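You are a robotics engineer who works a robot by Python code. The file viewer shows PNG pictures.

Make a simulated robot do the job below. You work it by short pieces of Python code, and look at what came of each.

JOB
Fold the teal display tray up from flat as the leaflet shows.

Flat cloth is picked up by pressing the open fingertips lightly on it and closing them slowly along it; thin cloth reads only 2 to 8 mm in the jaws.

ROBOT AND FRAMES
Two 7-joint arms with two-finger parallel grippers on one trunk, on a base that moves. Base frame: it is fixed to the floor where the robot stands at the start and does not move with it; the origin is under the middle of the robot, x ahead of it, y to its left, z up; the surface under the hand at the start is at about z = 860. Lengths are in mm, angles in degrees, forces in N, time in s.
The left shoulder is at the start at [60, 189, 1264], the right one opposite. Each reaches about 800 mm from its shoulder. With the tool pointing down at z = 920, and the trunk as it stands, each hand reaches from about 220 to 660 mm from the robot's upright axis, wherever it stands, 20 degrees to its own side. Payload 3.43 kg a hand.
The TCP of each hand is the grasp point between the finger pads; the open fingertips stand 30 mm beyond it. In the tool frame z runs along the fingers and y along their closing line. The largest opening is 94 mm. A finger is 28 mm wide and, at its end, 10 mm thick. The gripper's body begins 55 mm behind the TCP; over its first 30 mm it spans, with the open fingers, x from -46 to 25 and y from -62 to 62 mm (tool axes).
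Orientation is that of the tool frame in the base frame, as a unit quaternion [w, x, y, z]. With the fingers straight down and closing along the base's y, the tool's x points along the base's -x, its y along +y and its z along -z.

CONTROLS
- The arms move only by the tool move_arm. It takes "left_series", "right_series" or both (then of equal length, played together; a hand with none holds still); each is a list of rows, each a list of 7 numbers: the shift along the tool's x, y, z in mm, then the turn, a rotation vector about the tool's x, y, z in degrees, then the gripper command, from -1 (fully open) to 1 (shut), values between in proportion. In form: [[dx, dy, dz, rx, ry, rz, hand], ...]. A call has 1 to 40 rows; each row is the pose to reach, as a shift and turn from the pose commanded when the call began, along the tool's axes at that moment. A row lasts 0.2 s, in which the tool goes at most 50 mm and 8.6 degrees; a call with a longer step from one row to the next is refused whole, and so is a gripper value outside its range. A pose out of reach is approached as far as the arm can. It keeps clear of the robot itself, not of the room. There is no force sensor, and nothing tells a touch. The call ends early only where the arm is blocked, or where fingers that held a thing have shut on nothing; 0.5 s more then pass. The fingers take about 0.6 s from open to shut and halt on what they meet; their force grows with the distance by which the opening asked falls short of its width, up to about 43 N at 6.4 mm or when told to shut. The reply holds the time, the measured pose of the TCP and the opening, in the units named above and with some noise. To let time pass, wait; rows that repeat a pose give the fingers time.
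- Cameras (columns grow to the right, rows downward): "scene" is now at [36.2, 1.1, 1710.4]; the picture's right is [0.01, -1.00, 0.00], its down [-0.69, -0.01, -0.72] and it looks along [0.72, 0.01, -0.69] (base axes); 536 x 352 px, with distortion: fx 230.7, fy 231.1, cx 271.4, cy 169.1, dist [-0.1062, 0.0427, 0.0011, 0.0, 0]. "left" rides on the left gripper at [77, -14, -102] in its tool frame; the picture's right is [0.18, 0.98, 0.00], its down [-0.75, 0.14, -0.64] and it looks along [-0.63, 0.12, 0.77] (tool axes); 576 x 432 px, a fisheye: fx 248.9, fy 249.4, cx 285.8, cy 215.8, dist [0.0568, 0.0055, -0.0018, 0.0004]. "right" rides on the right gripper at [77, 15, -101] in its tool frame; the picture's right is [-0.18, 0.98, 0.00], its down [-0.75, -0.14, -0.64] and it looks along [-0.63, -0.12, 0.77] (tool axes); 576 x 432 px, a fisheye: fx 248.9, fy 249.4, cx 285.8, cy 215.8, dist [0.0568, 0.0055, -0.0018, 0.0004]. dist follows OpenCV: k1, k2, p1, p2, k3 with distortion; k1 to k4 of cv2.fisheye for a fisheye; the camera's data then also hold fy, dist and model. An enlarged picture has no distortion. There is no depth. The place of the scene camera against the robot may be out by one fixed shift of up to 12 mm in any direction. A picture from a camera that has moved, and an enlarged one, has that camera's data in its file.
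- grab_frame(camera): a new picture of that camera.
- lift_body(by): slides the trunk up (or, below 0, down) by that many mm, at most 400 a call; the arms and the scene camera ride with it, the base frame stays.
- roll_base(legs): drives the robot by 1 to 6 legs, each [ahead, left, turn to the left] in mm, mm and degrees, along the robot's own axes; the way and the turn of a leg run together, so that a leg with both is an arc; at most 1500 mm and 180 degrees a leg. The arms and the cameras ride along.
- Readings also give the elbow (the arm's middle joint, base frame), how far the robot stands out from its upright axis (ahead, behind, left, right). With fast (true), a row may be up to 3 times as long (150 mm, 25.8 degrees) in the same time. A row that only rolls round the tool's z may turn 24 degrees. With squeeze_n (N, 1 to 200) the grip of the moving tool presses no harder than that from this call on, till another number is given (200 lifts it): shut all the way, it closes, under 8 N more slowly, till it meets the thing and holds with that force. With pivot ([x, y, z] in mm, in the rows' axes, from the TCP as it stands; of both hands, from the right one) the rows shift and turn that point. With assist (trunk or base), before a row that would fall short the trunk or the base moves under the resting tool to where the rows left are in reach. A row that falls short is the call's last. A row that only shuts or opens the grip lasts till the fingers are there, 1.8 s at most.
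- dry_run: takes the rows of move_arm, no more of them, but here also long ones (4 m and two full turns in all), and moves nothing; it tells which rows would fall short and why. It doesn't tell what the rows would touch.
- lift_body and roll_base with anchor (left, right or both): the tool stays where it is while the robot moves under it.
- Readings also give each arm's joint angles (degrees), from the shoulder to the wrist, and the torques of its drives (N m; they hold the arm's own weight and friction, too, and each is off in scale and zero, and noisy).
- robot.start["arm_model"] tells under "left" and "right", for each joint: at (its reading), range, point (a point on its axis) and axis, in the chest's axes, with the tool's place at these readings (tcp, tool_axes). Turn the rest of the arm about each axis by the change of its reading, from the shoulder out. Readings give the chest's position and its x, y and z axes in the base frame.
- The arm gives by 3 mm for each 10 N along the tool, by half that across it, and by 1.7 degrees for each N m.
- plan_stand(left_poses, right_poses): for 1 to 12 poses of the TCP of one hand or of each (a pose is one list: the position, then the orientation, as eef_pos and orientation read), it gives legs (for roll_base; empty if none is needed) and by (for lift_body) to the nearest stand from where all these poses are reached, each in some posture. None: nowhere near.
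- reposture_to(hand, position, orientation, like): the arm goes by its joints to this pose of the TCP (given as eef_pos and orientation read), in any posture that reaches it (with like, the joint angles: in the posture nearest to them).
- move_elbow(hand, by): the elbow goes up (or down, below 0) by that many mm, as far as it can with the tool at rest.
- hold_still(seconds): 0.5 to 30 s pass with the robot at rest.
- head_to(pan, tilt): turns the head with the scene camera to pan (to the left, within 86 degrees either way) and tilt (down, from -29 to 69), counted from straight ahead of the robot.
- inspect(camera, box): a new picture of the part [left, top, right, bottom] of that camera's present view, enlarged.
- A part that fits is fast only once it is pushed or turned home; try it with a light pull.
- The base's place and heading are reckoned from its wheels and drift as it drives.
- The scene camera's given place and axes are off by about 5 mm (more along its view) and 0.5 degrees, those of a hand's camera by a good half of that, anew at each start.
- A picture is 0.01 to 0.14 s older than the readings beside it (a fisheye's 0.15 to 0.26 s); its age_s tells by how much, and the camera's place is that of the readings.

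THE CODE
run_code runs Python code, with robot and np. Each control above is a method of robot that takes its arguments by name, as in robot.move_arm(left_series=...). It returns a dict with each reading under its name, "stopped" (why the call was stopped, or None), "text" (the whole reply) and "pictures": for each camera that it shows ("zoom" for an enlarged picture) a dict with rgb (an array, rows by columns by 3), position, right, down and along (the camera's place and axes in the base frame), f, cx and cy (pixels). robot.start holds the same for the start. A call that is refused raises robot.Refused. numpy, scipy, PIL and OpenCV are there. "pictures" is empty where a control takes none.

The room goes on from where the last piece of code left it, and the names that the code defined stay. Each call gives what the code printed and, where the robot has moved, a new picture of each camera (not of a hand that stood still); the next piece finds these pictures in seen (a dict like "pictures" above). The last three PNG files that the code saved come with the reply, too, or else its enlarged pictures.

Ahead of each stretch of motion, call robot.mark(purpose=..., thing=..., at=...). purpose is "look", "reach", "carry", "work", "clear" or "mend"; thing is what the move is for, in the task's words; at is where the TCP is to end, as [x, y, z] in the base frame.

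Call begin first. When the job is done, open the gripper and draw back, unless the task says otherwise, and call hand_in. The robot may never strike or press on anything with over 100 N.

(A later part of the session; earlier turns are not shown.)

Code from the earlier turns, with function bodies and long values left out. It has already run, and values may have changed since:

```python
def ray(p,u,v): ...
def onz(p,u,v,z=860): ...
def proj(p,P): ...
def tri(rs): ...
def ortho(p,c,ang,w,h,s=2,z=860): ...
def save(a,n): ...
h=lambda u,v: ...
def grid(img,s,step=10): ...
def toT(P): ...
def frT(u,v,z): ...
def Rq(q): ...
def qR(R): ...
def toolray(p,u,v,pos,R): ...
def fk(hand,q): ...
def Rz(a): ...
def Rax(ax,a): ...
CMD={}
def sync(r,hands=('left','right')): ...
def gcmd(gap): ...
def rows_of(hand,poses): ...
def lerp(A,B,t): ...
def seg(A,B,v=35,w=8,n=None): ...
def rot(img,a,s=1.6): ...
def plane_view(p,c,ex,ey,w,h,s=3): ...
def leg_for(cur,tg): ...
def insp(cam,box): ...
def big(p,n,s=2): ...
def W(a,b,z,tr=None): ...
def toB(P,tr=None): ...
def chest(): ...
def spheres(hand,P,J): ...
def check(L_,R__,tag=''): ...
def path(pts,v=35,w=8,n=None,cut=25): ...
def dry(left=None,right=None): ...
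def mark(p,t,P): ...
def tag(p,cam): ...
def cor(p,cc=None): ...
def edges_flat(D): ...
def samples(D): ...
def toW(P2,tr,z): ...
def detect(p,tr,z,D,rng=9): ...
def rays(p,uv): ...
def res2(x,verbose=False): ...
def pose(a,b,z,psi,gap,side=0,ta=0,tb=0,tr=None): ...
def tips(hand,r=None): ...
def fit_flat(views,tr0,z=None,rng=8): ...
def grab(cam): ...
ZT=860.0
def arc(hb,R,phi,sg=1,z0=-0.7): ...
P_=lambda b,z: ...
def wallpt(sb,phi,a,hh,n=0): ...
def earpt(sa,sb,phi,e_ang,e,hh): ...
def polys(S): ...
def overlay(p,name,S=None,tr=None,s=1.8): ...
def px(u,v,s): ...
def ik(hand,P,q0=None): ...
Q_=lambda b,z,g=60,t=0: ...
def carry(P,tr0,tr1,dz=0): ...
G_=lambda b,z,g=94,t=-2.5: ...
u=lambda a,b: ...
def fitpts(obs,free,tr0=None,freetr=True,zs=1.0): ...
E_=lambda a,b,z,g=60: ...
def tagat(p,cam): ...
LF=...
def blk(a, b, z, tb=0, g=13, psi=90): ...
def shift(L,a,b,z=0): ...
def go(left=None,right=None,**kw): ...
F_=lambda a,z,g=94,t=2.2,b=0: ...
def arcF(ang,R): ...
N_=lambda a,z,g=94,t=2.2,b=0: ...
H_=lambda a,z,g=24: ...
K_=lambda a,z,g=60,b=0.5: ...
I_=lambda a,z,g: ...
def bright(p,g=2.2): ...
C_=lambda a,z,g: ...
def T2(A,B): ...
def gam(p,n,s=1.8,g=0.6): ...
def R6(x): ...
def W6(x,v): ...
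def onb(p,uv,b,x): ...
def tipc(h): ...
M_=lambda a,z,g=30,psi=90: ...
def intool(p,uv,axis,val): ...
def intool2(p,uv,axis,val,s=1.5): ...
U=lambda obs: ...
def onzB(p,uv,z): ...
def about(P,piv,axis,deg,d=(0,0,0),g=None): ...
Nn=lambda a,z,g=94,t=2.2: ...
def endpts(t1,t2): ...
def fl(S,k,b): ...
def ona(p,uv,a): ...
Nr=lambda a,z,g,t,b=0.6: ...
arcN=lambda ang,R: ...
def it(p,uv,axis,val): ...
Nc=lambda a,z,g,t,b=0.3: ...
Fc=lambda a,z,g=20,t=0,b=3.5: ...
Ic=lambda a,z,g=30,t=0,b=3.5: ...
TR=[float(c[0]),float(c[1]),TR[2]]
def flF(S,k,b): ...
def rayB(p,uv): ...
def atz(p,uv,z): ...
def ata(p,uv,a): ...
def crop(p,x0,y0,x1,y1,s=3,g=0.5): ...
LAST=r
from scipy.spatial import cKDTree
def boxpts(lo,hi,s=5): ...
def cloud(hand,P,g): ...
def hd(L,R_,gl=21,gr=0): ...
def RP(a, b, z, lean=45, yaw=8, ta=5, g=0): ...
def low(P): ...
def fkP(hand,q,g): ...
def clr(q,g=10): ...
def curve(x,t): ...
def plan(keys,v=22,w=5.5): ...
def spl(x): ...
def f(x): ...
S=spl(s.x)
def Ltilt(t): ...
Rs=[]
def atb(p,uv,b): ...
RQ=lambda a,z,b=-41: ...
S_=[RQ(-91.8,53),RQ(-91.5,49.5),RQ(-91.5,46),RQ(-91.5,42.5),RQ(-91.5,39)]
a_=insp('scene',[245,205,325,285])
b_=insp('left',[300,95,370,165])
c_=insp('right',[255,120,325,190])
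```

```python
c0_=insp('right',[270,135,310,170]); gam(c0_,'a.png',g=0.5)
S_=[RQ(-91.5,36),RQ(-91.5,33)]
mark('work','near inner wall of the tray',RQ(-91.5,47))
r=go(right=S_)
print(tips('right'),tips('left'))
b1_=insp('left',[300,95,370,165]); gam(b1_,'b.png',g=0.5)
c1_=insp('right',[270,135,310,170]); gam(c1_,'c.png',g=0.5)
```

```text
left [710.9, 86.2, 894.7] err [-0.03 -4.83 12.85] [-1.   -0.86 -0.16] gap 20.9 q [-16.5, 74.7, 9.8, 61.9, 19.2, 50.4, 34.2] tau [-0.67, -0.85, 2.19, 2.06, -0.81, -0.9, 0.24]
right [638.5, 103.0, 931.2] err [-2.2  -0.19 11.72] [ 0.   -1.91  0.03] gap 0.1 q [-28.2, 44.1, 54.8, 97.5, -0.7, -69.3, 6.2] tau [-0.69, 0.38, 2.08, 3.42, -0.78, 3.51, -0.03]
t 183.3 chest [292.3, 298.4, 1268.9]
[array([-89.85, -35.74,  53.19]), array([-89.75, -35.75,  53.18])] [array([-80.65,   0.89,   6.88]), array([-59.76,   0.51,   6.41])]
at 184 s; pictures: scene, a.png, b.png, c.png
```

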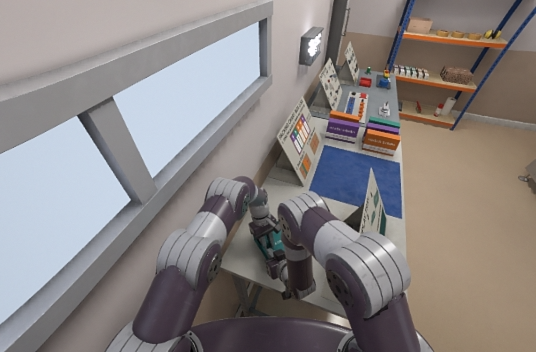

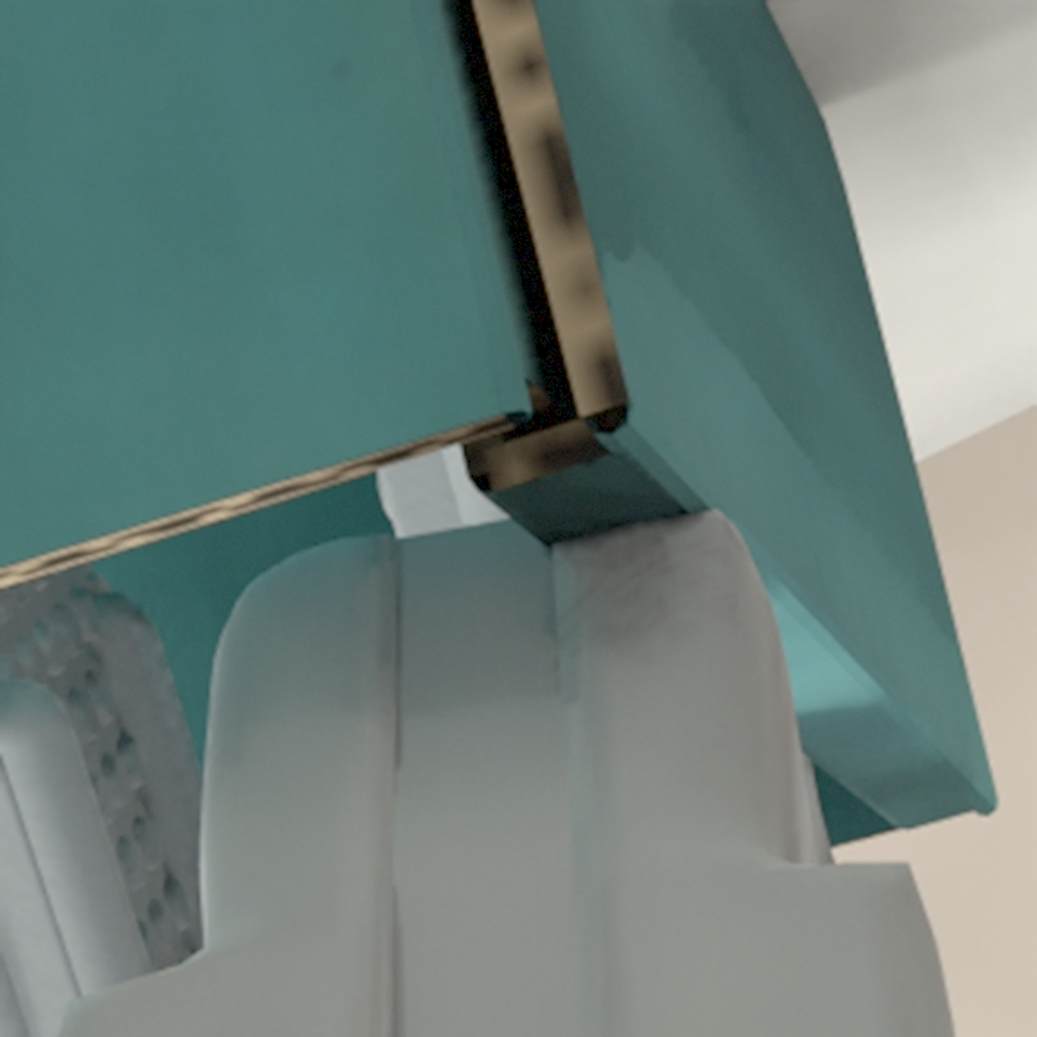

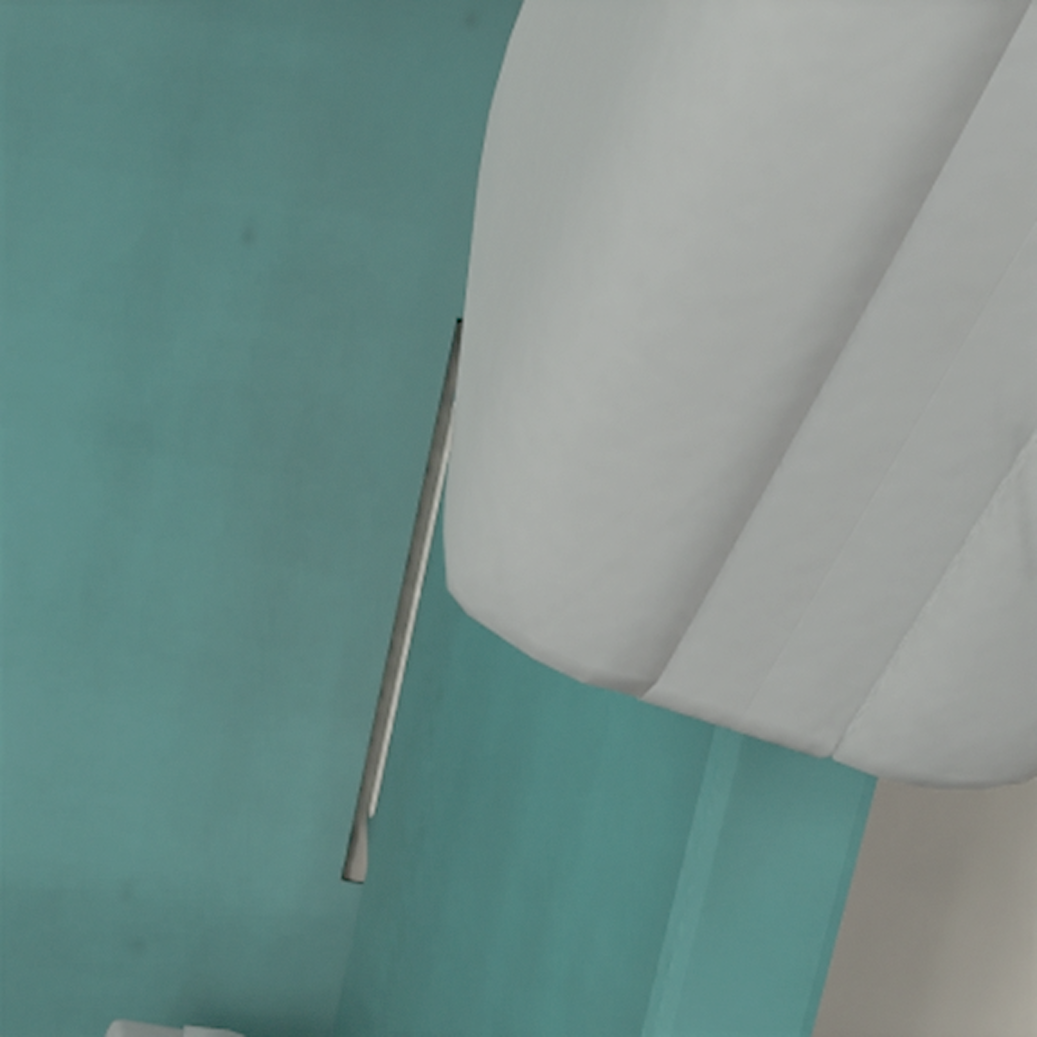

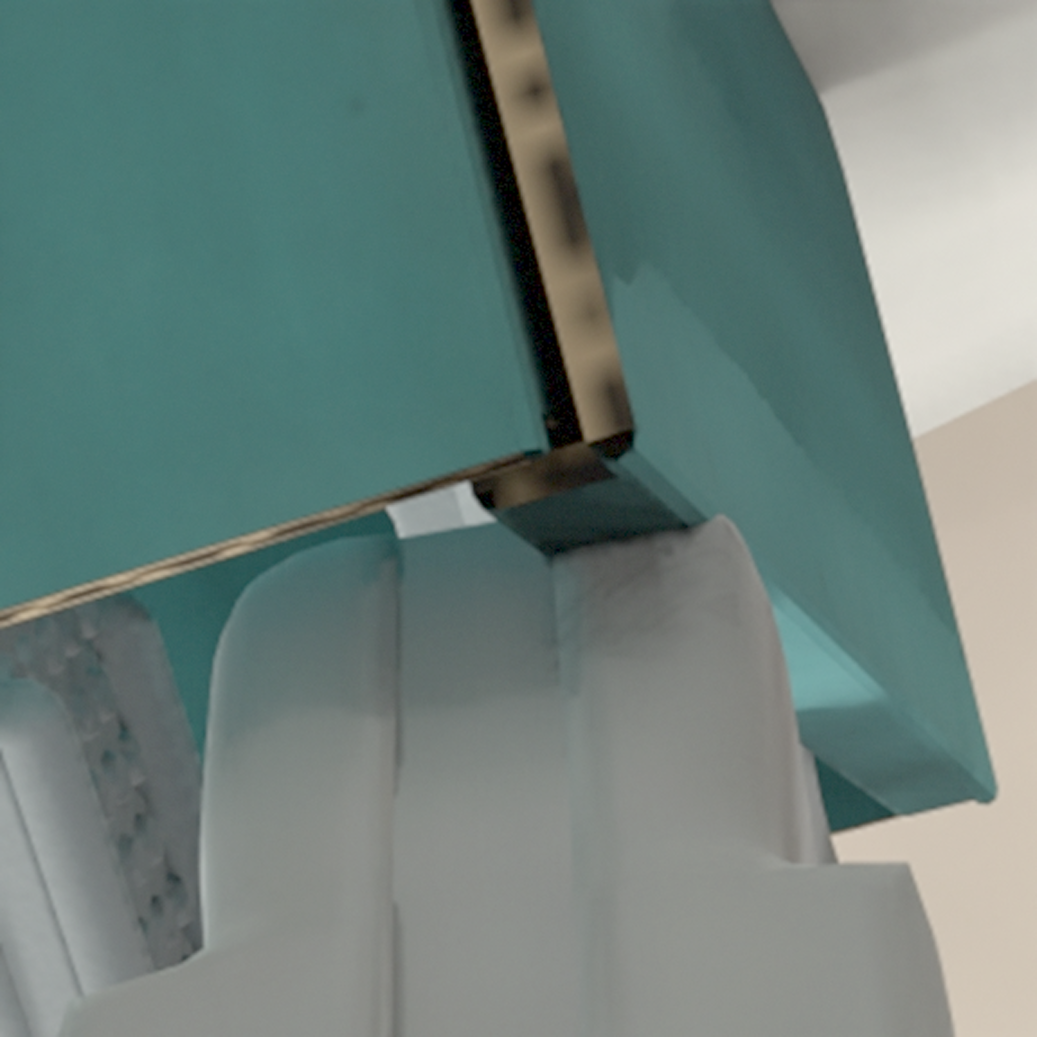

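```python
La=(np.array(LAST['left_eef_pos'],float),CMD['left'][1],CMD['left'][2])
sh=lambda P,d,g=None:(P[0]+Rz(TR[2])@np.array(d,float),P[1],P[2] if g is None else gcmd(g))
Ls=[sh(La,[-1.5,0,-6]),sh(La,[1.5,0,0]),sh(La,[5,0,2.5]),sh(La,[8,0,4])]
Rs=[RQ(-91.5,34),RQ(-91.5,35),RQ(-91.5,36),RQ(-91.5,37)]
mark('clear','near inner wall of the tray',Ls[-1])
r=go(left=Ls,right=Rs)
print(tips('right'),tips('left'))
b2_=insp('left',[305,95,375,165]); gam(b2_,'b.png',g=0.5)
c2_=insp('right',[270,135,310,170]); gam(c2_,'c.png',g=0.5)
```

```text
left [708.4, 78.8, 898.5] err [-3.09  0.58 -0.2 ] [ 0.16 -0.13 -0.02] gap 22.1 q [-17.5, 75.1, 8.9, 60.9, 18.4, 52.8, 36.4] tau [0.09, -15.9, -13.07, -2.11, -0.02, 0.41, -0.02]
right [639.0, 103.0, 931.2] err [-1.7  -0.19  7.72] [ 0.18 -1.26  0.26] gap 0.1 q [-28.1, 43.5, 54.7, 98.2, -1.0, -68.8, 6.3] tau [0.0, -3.11, -0.72, 1.66, -0.01, 2.21, -0.04]
t 185.2 chest [295.2, 297.0, 1267.7]
[array([-89.98, -35.43,  52.92]), array([-89.88, -35.45,  52.91])] [array([-74.62,  -2.47,  11.07]), array([-52.54,  -2.83,  10.11])]
at 185 s; pictures: scene, left, b.png, c.png
```

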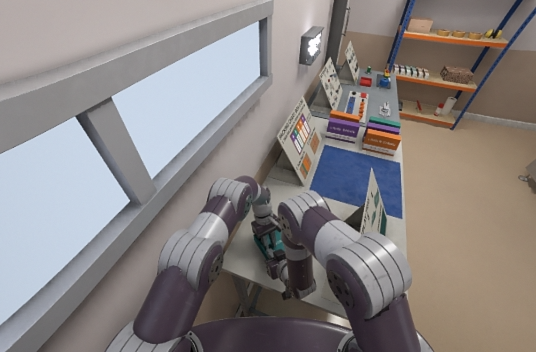

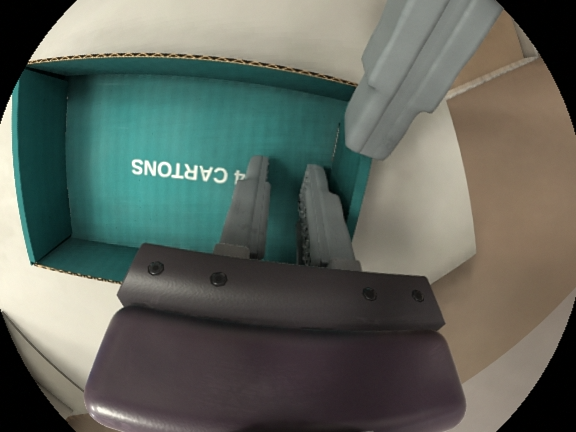

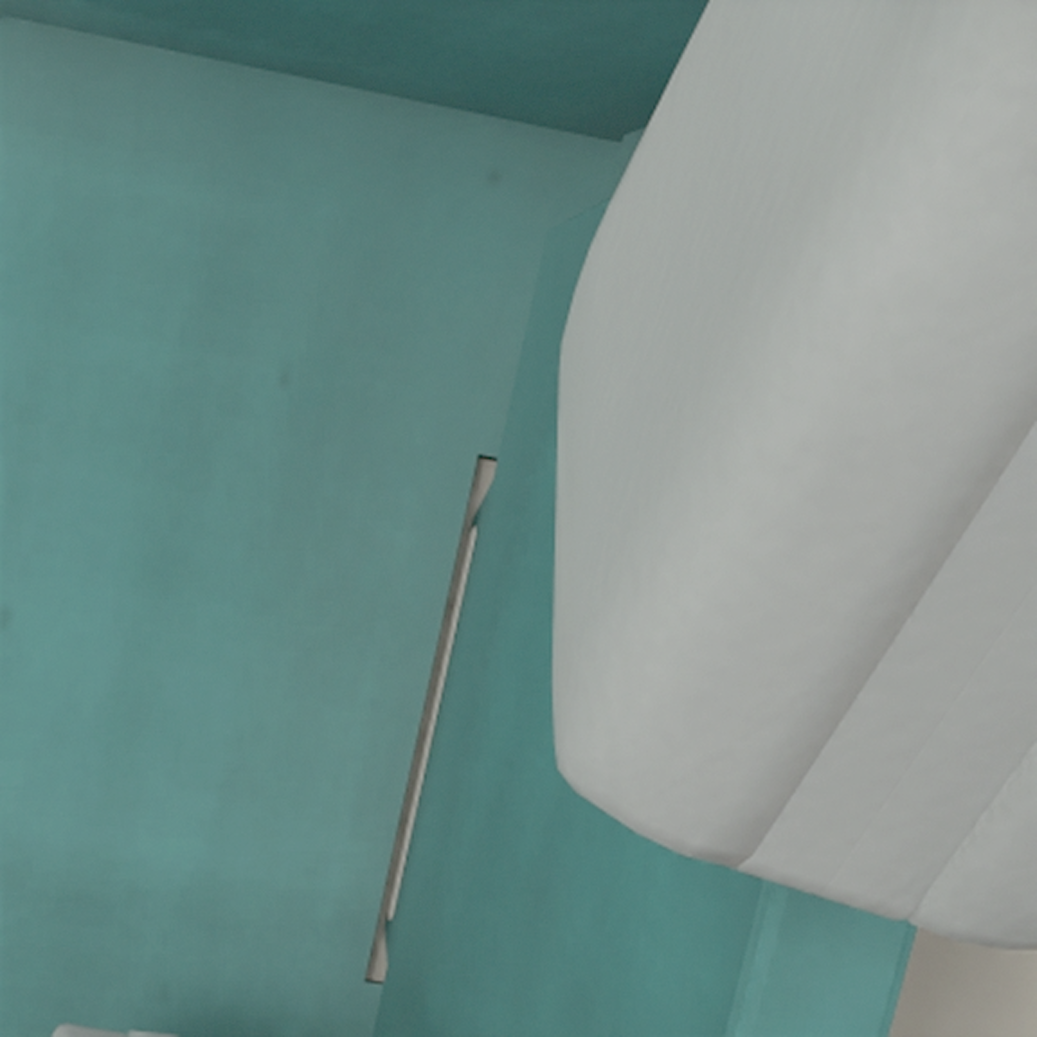

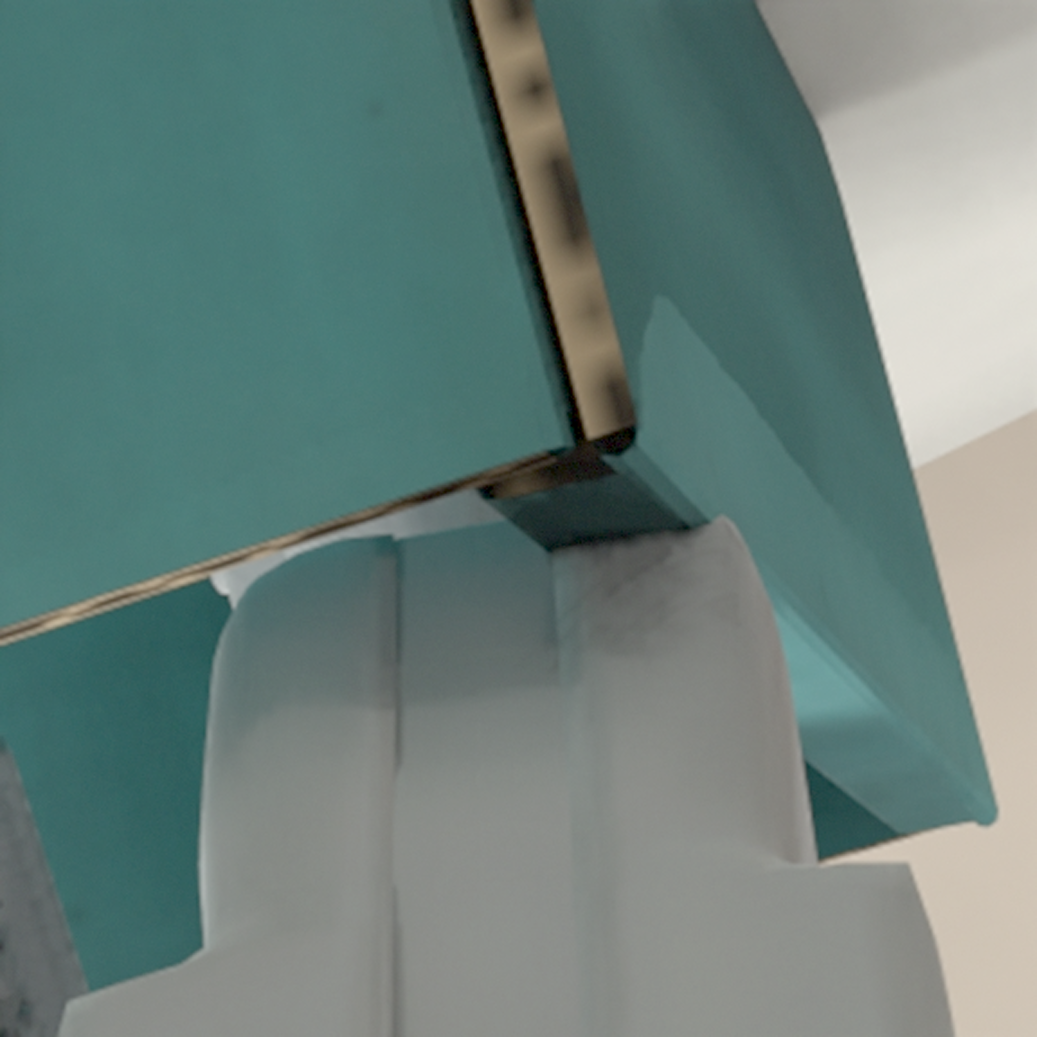

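```python
S_=[RQ(-91.5,41),RQ(-91.5,45),RQ(-91.5,50),RQ(-91.5,56,-44),RQ(-91.5,62,-52),RQ(-91.5,66,-66)]
mark('clear','near inner wall of the tray',S_[-1])
r=go(right=S_)
b3_=insp('left',[305,95,375,165]); gam(b3_,'b.png',g=0.5)
c3_=insp('right',[250,105,320,175]); gam(c3_,'c.png',g=0.5)
g_=grab('left');gam(g_,'a.png')
```

```text
left [711.1, 78.1, 897.2] err [-0.39 -0.12 -1.5 ] [ 0.16  0.1  -0.02] gap 22.1 q [-17.6, 74.9, 9.0, 61.0, 18.4, 52.7, 36.4] tau [0.04, -15.81, -13.33, -2.14, -0.04, 0.47, 0.03]
right [613.4, 99.9, 952.2] err [-2.36 -1.46 -0.28] [-0.09  0.03  0.17] gap 0.1 q [-28.0, 37.2, 57.0, 105.5, -0.8, -71.1, 5.9] tau [0.03, -10.24, -4.16, 1.06, 0.1, -0.75, 0.07]
t 187.6 chest [298.9, 296.7, 1267.5]
at 188 s; pictures: scene, right, b.png, c.png, a.png
```

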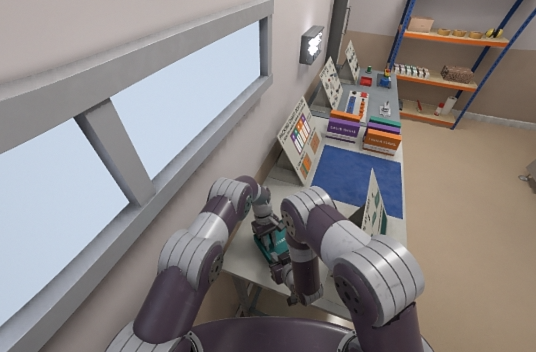

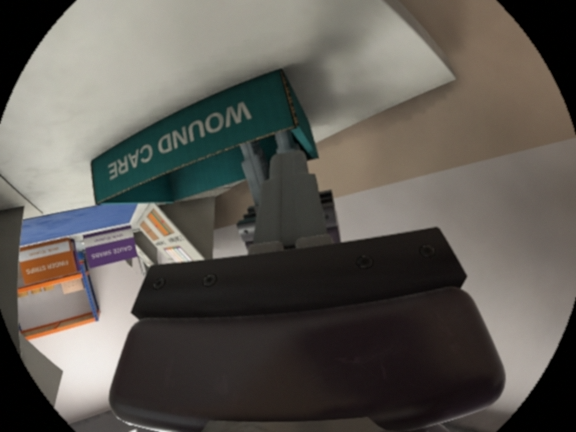

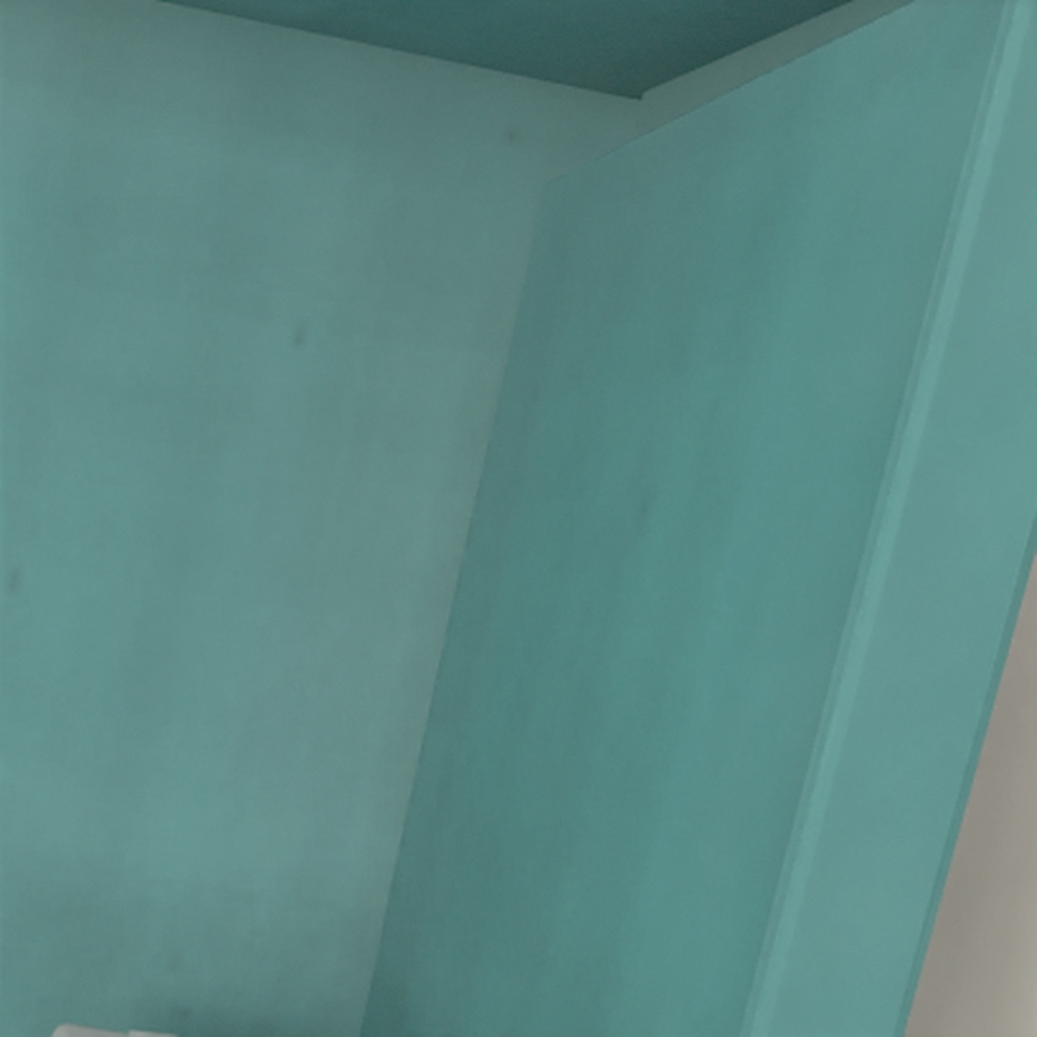

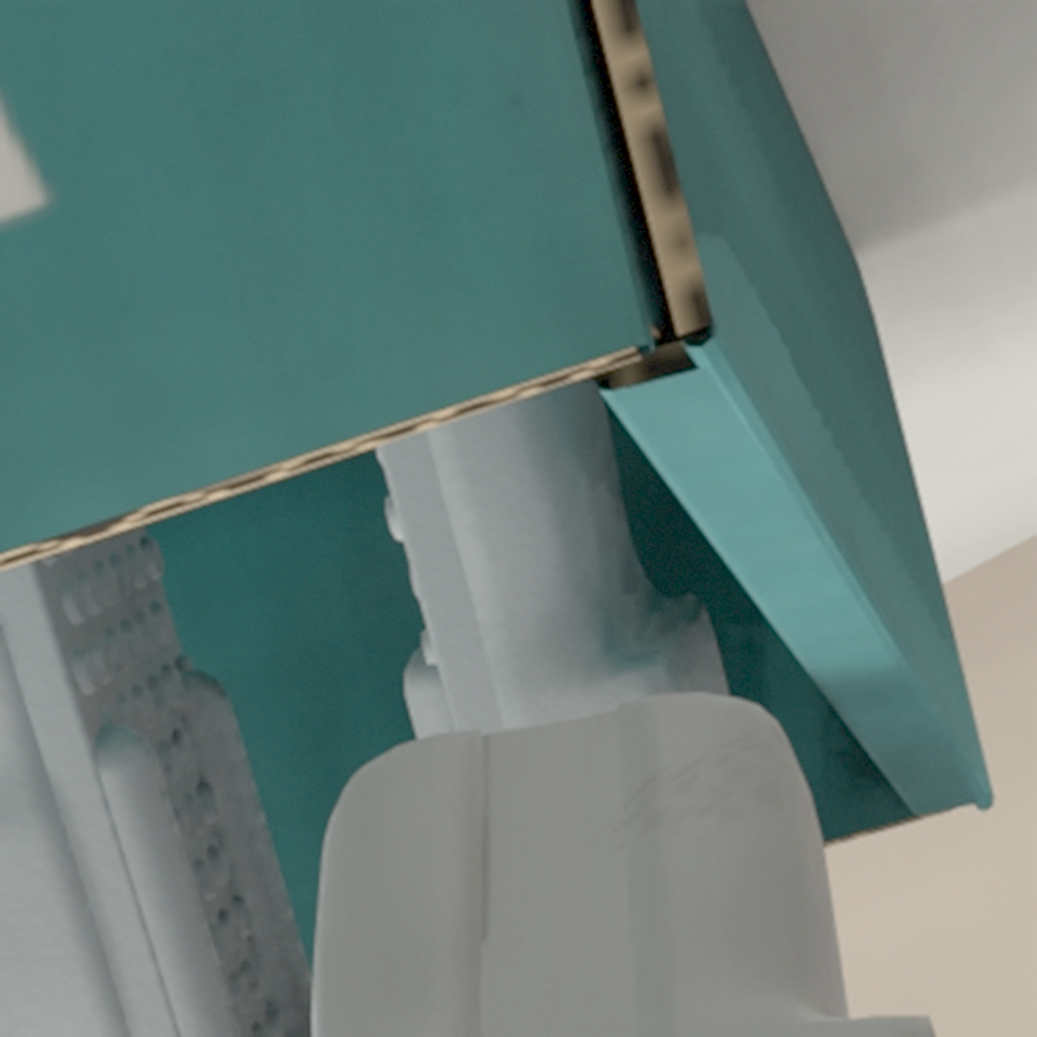

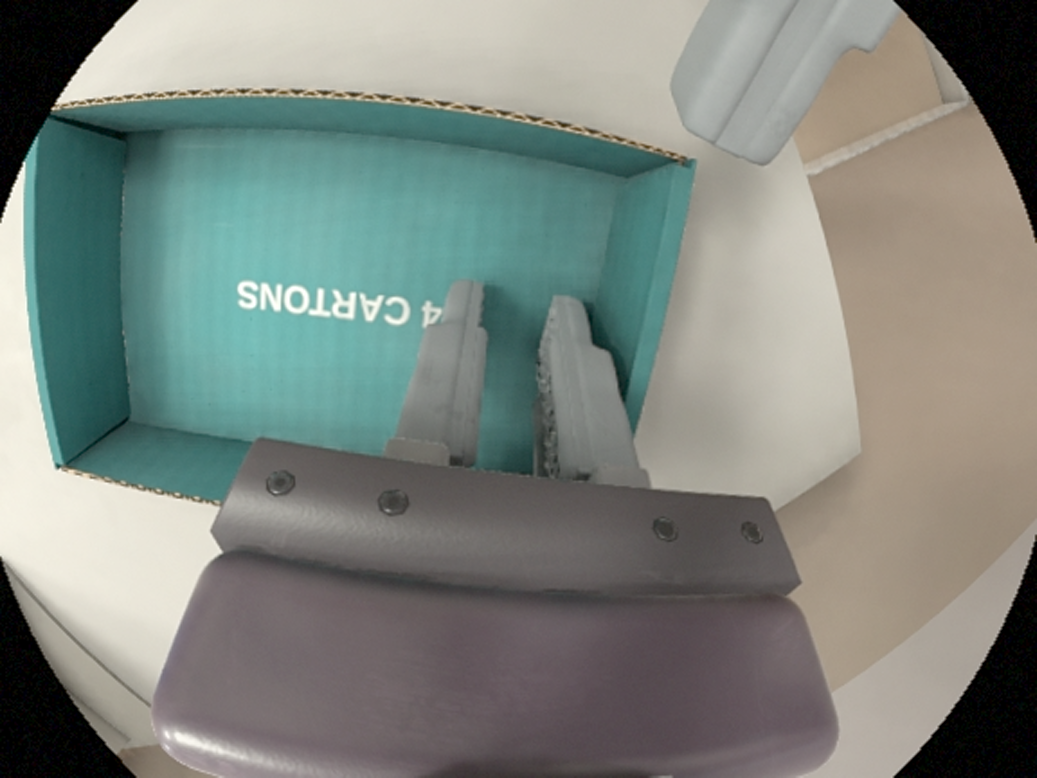

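```python
a4_=insp('left',[45,70,100,160]); gam(a4_,'a.png',g=0.5)
b4_=insp('left',[45,160,100,245]); gam(b4_,'b.png',g=0.5)
c4_=insp('right',[85,165,165,225]); gam(c4_,'c.png',g=0.5)
```

```text
at 188 s; pictures: a.png, b.png, c.png
```

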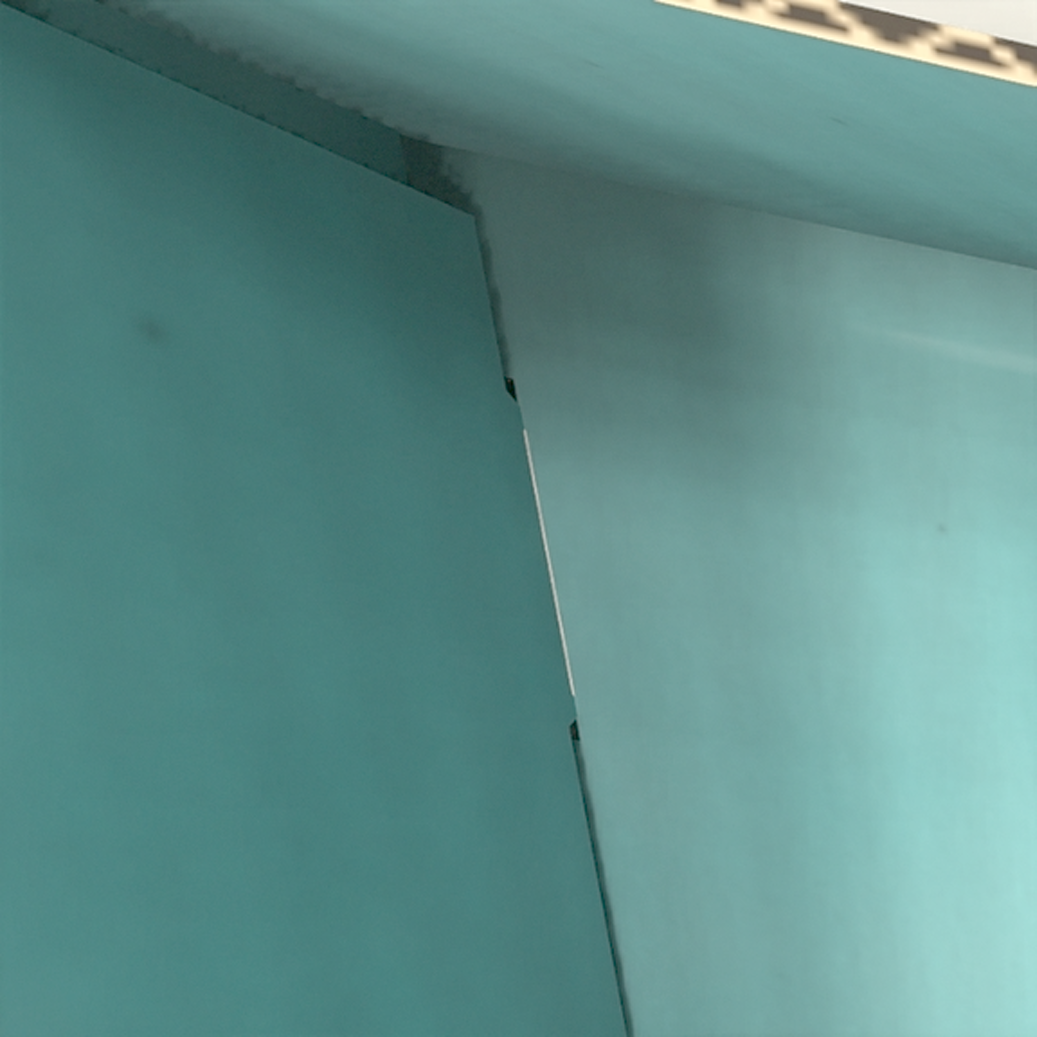

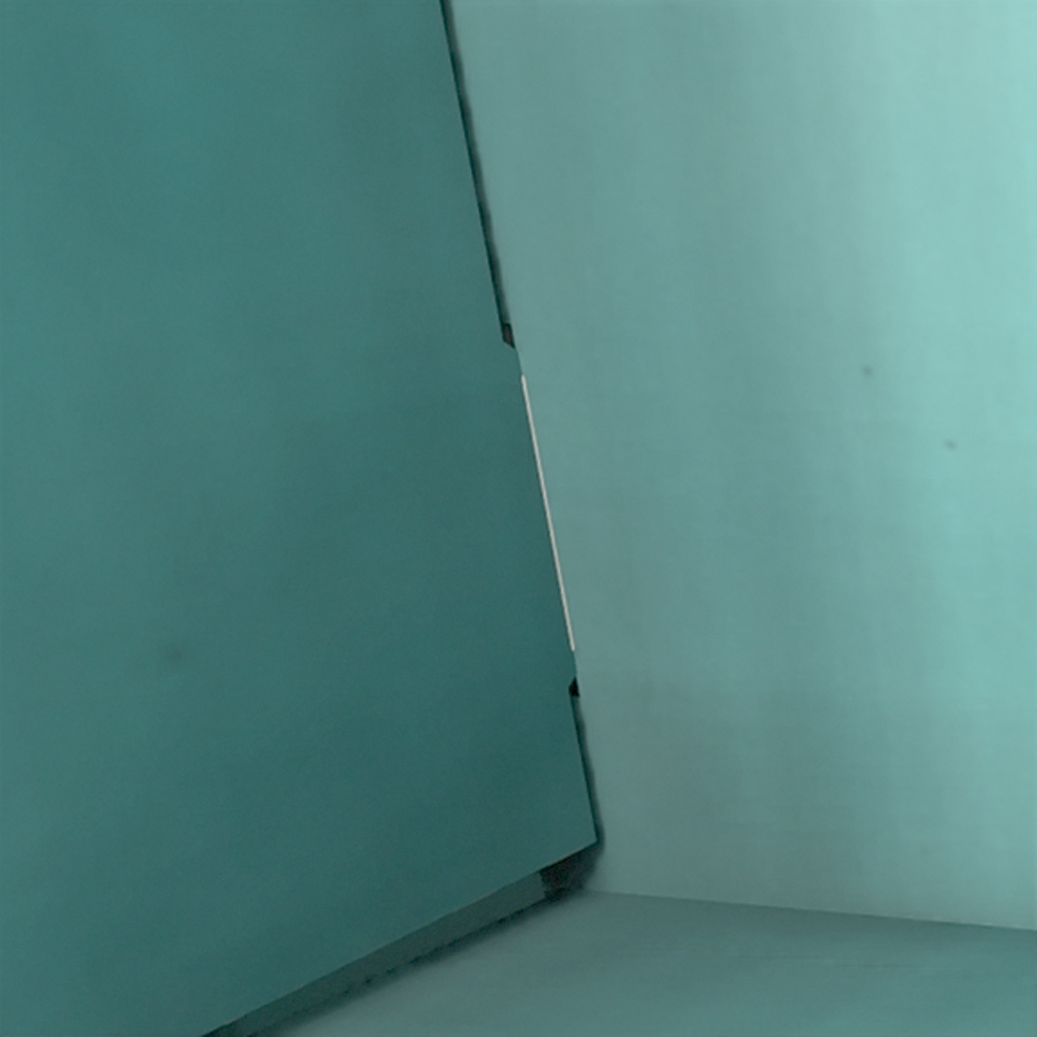

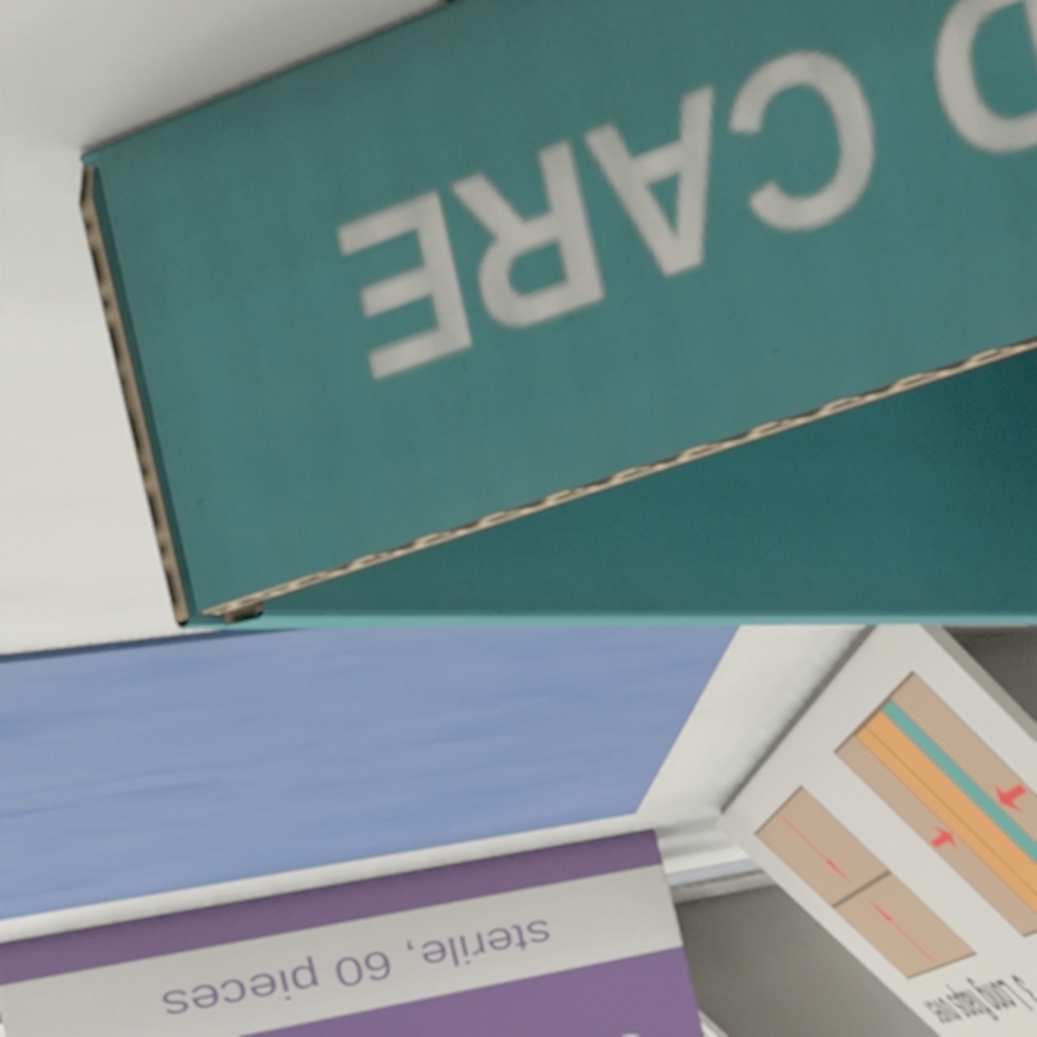

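```python
Lt=(np.array(LAST['left_eef_pos'],float),Rq(LAST['left_orientation']),CMD['left'][2])
ql,_,Jl=ik('left',Lt);SL=spheres('left',Lt,Jl);TL=cKDTree(cloud('left',Lt,21))
tt=np.linspace(0.82,0.22,11);Rs=[]
for t in tt:
    P=fkP('right',S(t),0)[0];k=np.clip((t-0.25)/0.25,0,1)
    tipw=P[0]+P[1]@[10.4,0,29.4]
    Rs.append(about(P,tipw,[1,0,0],3*k*(0.6+0.4*t),d=(0,0,-6)))
FQ=lambda a,z,b=-10:RP(a,b,z,12,0,-5)
Rs+=[lerp(Rs[-1],FQ(96,60),0.6),FQ(96,56)]
q=np.array(LAST['right_joint angles'],float)
for i,P in enumerate(Rs):
    q0=S(tt[min(i,10)]);q0[2]=45;q,e,J=ik('right',P,q0);b=spheres('right',P,J)
    d=(np.linalg.norm(SL[:32,None,:3]-b[None,:,:3],axis=2)-SL[:32,None,3]-b[None,:,3]).min()
    lf=(np.linalg.norm(b[:,None,:3]-LF[None],axis=2)-b[:,None,3]).min()
    print(i,toB(P[0]).round(),(Rz(-TR[2])@P[1][:,2]).round(2),'hands %.0f arms %.0f leaflet %.0f low %.0f'%(TL.query(cloud('right',P,0))[0].min(),d,lf,cloud('right',P,0)[:,2].min()-ZT),q.round())
dry(right=Rs)
```

```text
0 [-72. -74. 102.] [ 0.02  0.7  -0.71] hands 32 arms 80 leaflet 54 low 69 [-22.  38.  45. 112.  -8. -59.   4.]
1 [-58. -77. 107.] [ 0.03  0.67 -0.74] hands 34 arms 92 leaflet 45 low 75 [-19.  35.  45. 112. -10. -54.   3.]
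2 [-40. -80. 112.] [ 0.05  0.64 -0.77] hands 32 arms 105 leaflet 38 low 79 [-16.  32.  45. 112. -10. -49.   1.]
3 [-18. -81. 115.] [ 0.08  0.6  -0.8 ] hands 28 arms 113 leaflet 36 low 82 [-13.  30.  45. 110. -11. -43.  -0.]
4 [  6. -81. 116.] [ 0.11  0.55 -0.83] hands 22 arms 109 leaflet 35 low 83 [-10.  29.  45. 108. -11. -36.  -2.]
5 [ 30. -78. 116.] [ 0.14  0.5  -0.85] hands 15 arms 105 leaflet 38 low 82 [ -8.  28.  45. 104. -10. -29.  -4.]
6 [ 52. -73. 115.] [ 0.16  0.44 -0.88] hands 26 arms 101 leaflet 42 low 80 [ -6.  29.  45.  99.  -9. -21.  -6.]
7 [ 71. -65. 113.] [ 0.17  0.38 -0.91] hands 40 arms 97 leaflet 42 low 78 [ -5.  29.  45.  93.  -9. -12.  -8.]
8 [ 85. -54. 110.] [ 0.16  0.32 -0.93] hands 51 arms 92 leaflet 44 low 75 [ -4.  31.  45.  86. -16.  -3.  -2.]
9 [ 95. -42. 106.] [ 0.14  0.26 -0.96] hands 58 arms 87 leaflet 55 low 72 [ -4.  34.  45.  78.   2.   6. -21.]
10 [100. -30. 102.] [ 0.11  0.21 -0.97] hands 63 arms 82 leaflet 69 low 69 [ -5.  37.  45.  70.  -0.  15. -21.]
11 [ 96. -16.  95.] [ 0.1   0.21 -0.97] hands 52 arms 74 leaflet 80 low 62 [ -6.  39.  45.  66.   2.  17. -26.]
12 [93. -6. 87.] [ 0.09  0.21 -0.97] hands 45 arms 72 leaflet 88 low 53 [ -6.  42.  45.  62.   3.  18. -30.]
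dry: every row is in reach
at 188 s; pictures: scene
```

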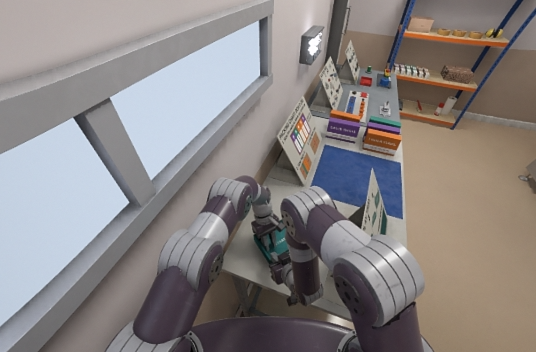

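```python
for i,d in ((4,-2),(5,-5),(6,-3)): Rs[i]=sh(Rs[i],[0,d,0])
mark('reach','far rim of the tray',Rs[-1])
r=go(right=Rs)
print(tips('right'))
b5_=insp('left',[0,60,110,260]); gam(b5_,'b.png',g=0.5)
c5_=insp('right',[245,70,345,200]); gam(c5_,'c.png',g=0.5)
```

```text
left [710.8, 77.8, 897.0] err [-0.69 -0.42 -1.7 ] [ 0.16  0.1  -0.02] gap 22.1 q [-17.6, 74.8, 9.1, 61.2, 18.5, 52.5, 36.4] tau [0.09, -15.78, -13.36, -2.05, -0.05, 0.52, 0.02]
right [702.4, -77.9, 945.6] err [-3.22 -0.58 -1.2 ] [-0.06 -0.11  0.12] gap 0.1 q [-6.2, 56.2, 12.3, 88.1, 5.2, 10.3, -32.4] tau [0.05, -13.99, -7.12, -3.51, -0.02, -0.19, 0.06]
t 190.8 chest [298.4, 295.7, 1267.4]
[array([96.18, -2.89, 56.38]), array([96.28, -2.89, 56.39])]
at 191 s; pictures: scene, right, b.png, c.png
```

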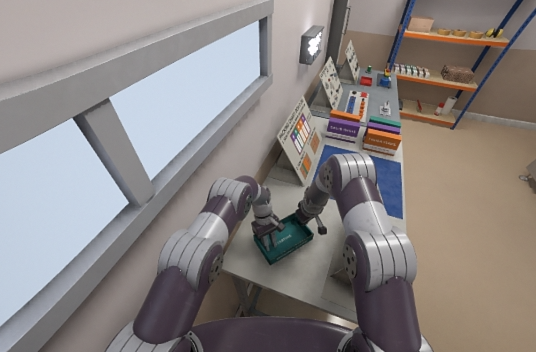

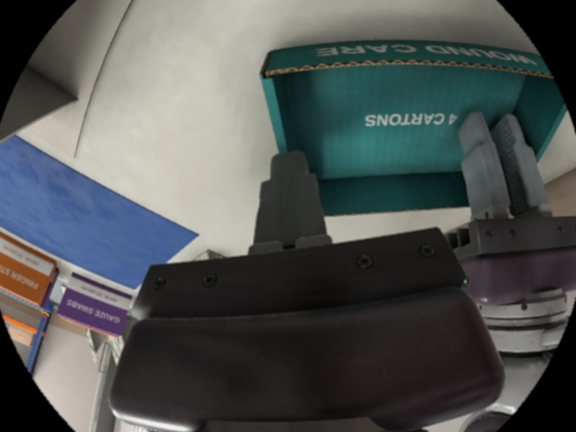

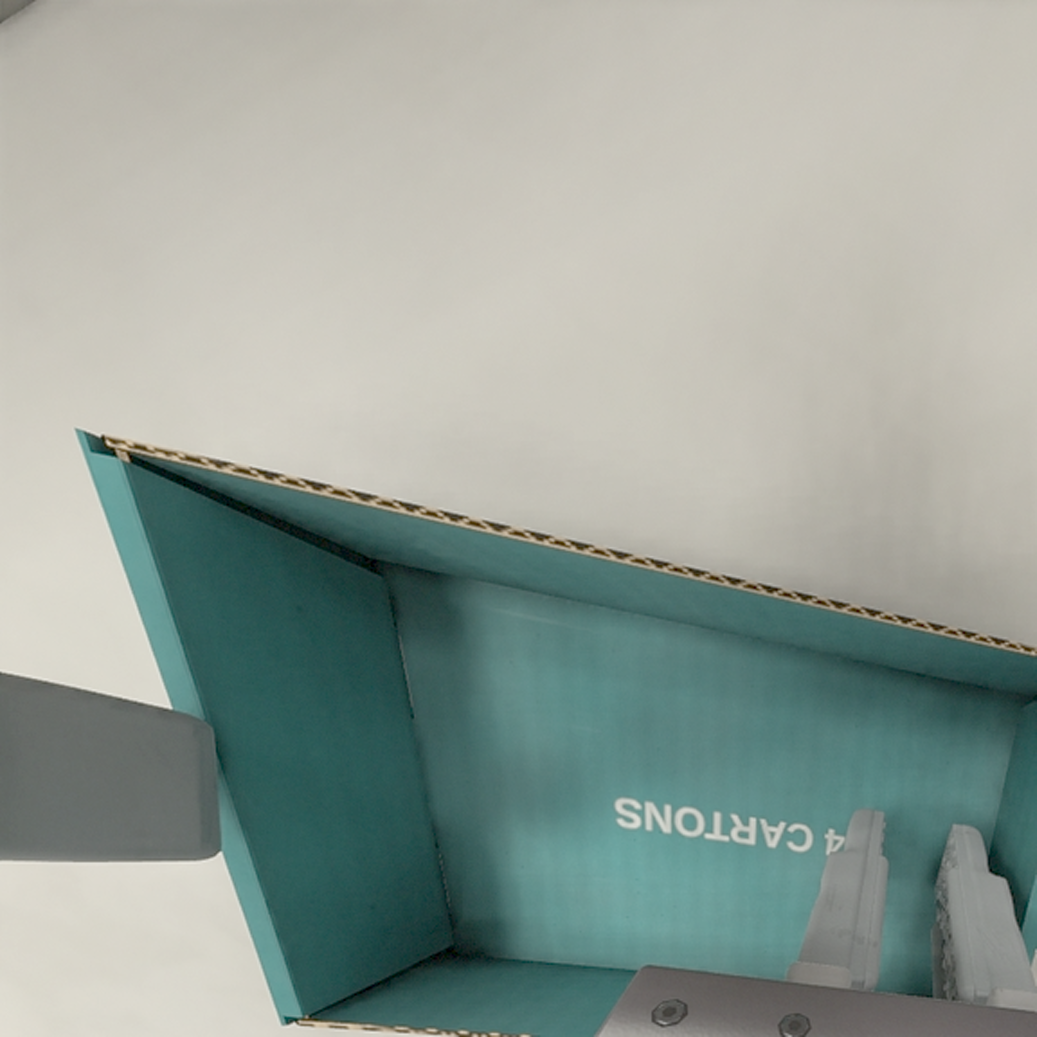

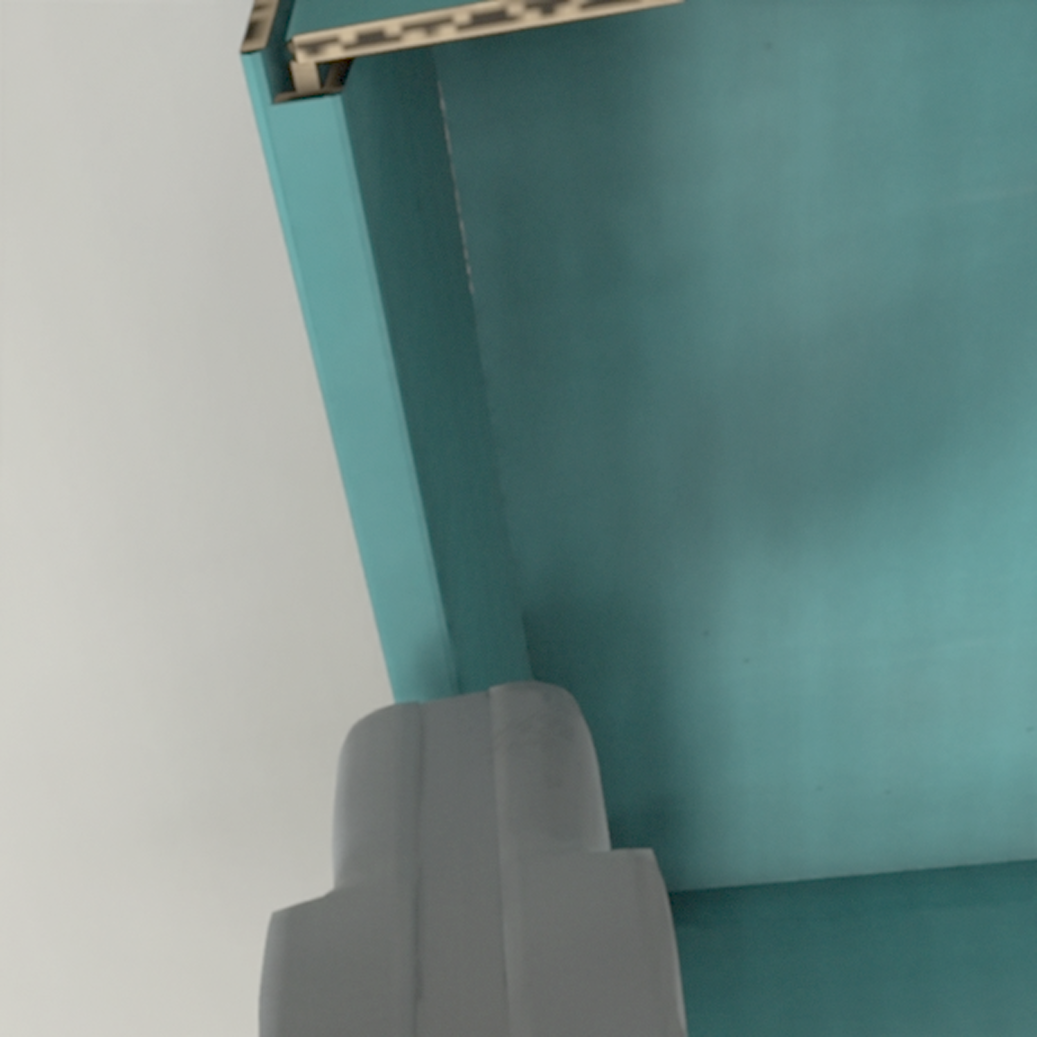

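```python
c5_=insp('right',[245,70,345,200]); gam(c5_,'c.png',g=0.5)
print('seam',atz(c5_,(455,696),53),'rim',atz(c5_,(458,690),45.5),atz(c5_,(393,700),45.5),'foot',atz(c5_,(532,678),2))
n5_=insp('right',[495,85,535,125]); gam(n5_,'a.png',g=0.5)
```

```text
seam [ 96.16 -14.55  53.  ] rim [97.09 -9.36 45.5 ] [102.81  -9.11  45.5 ] foot [95.74 23.43  2.  ]
at 191 s; pictures: c.png, a.png
```

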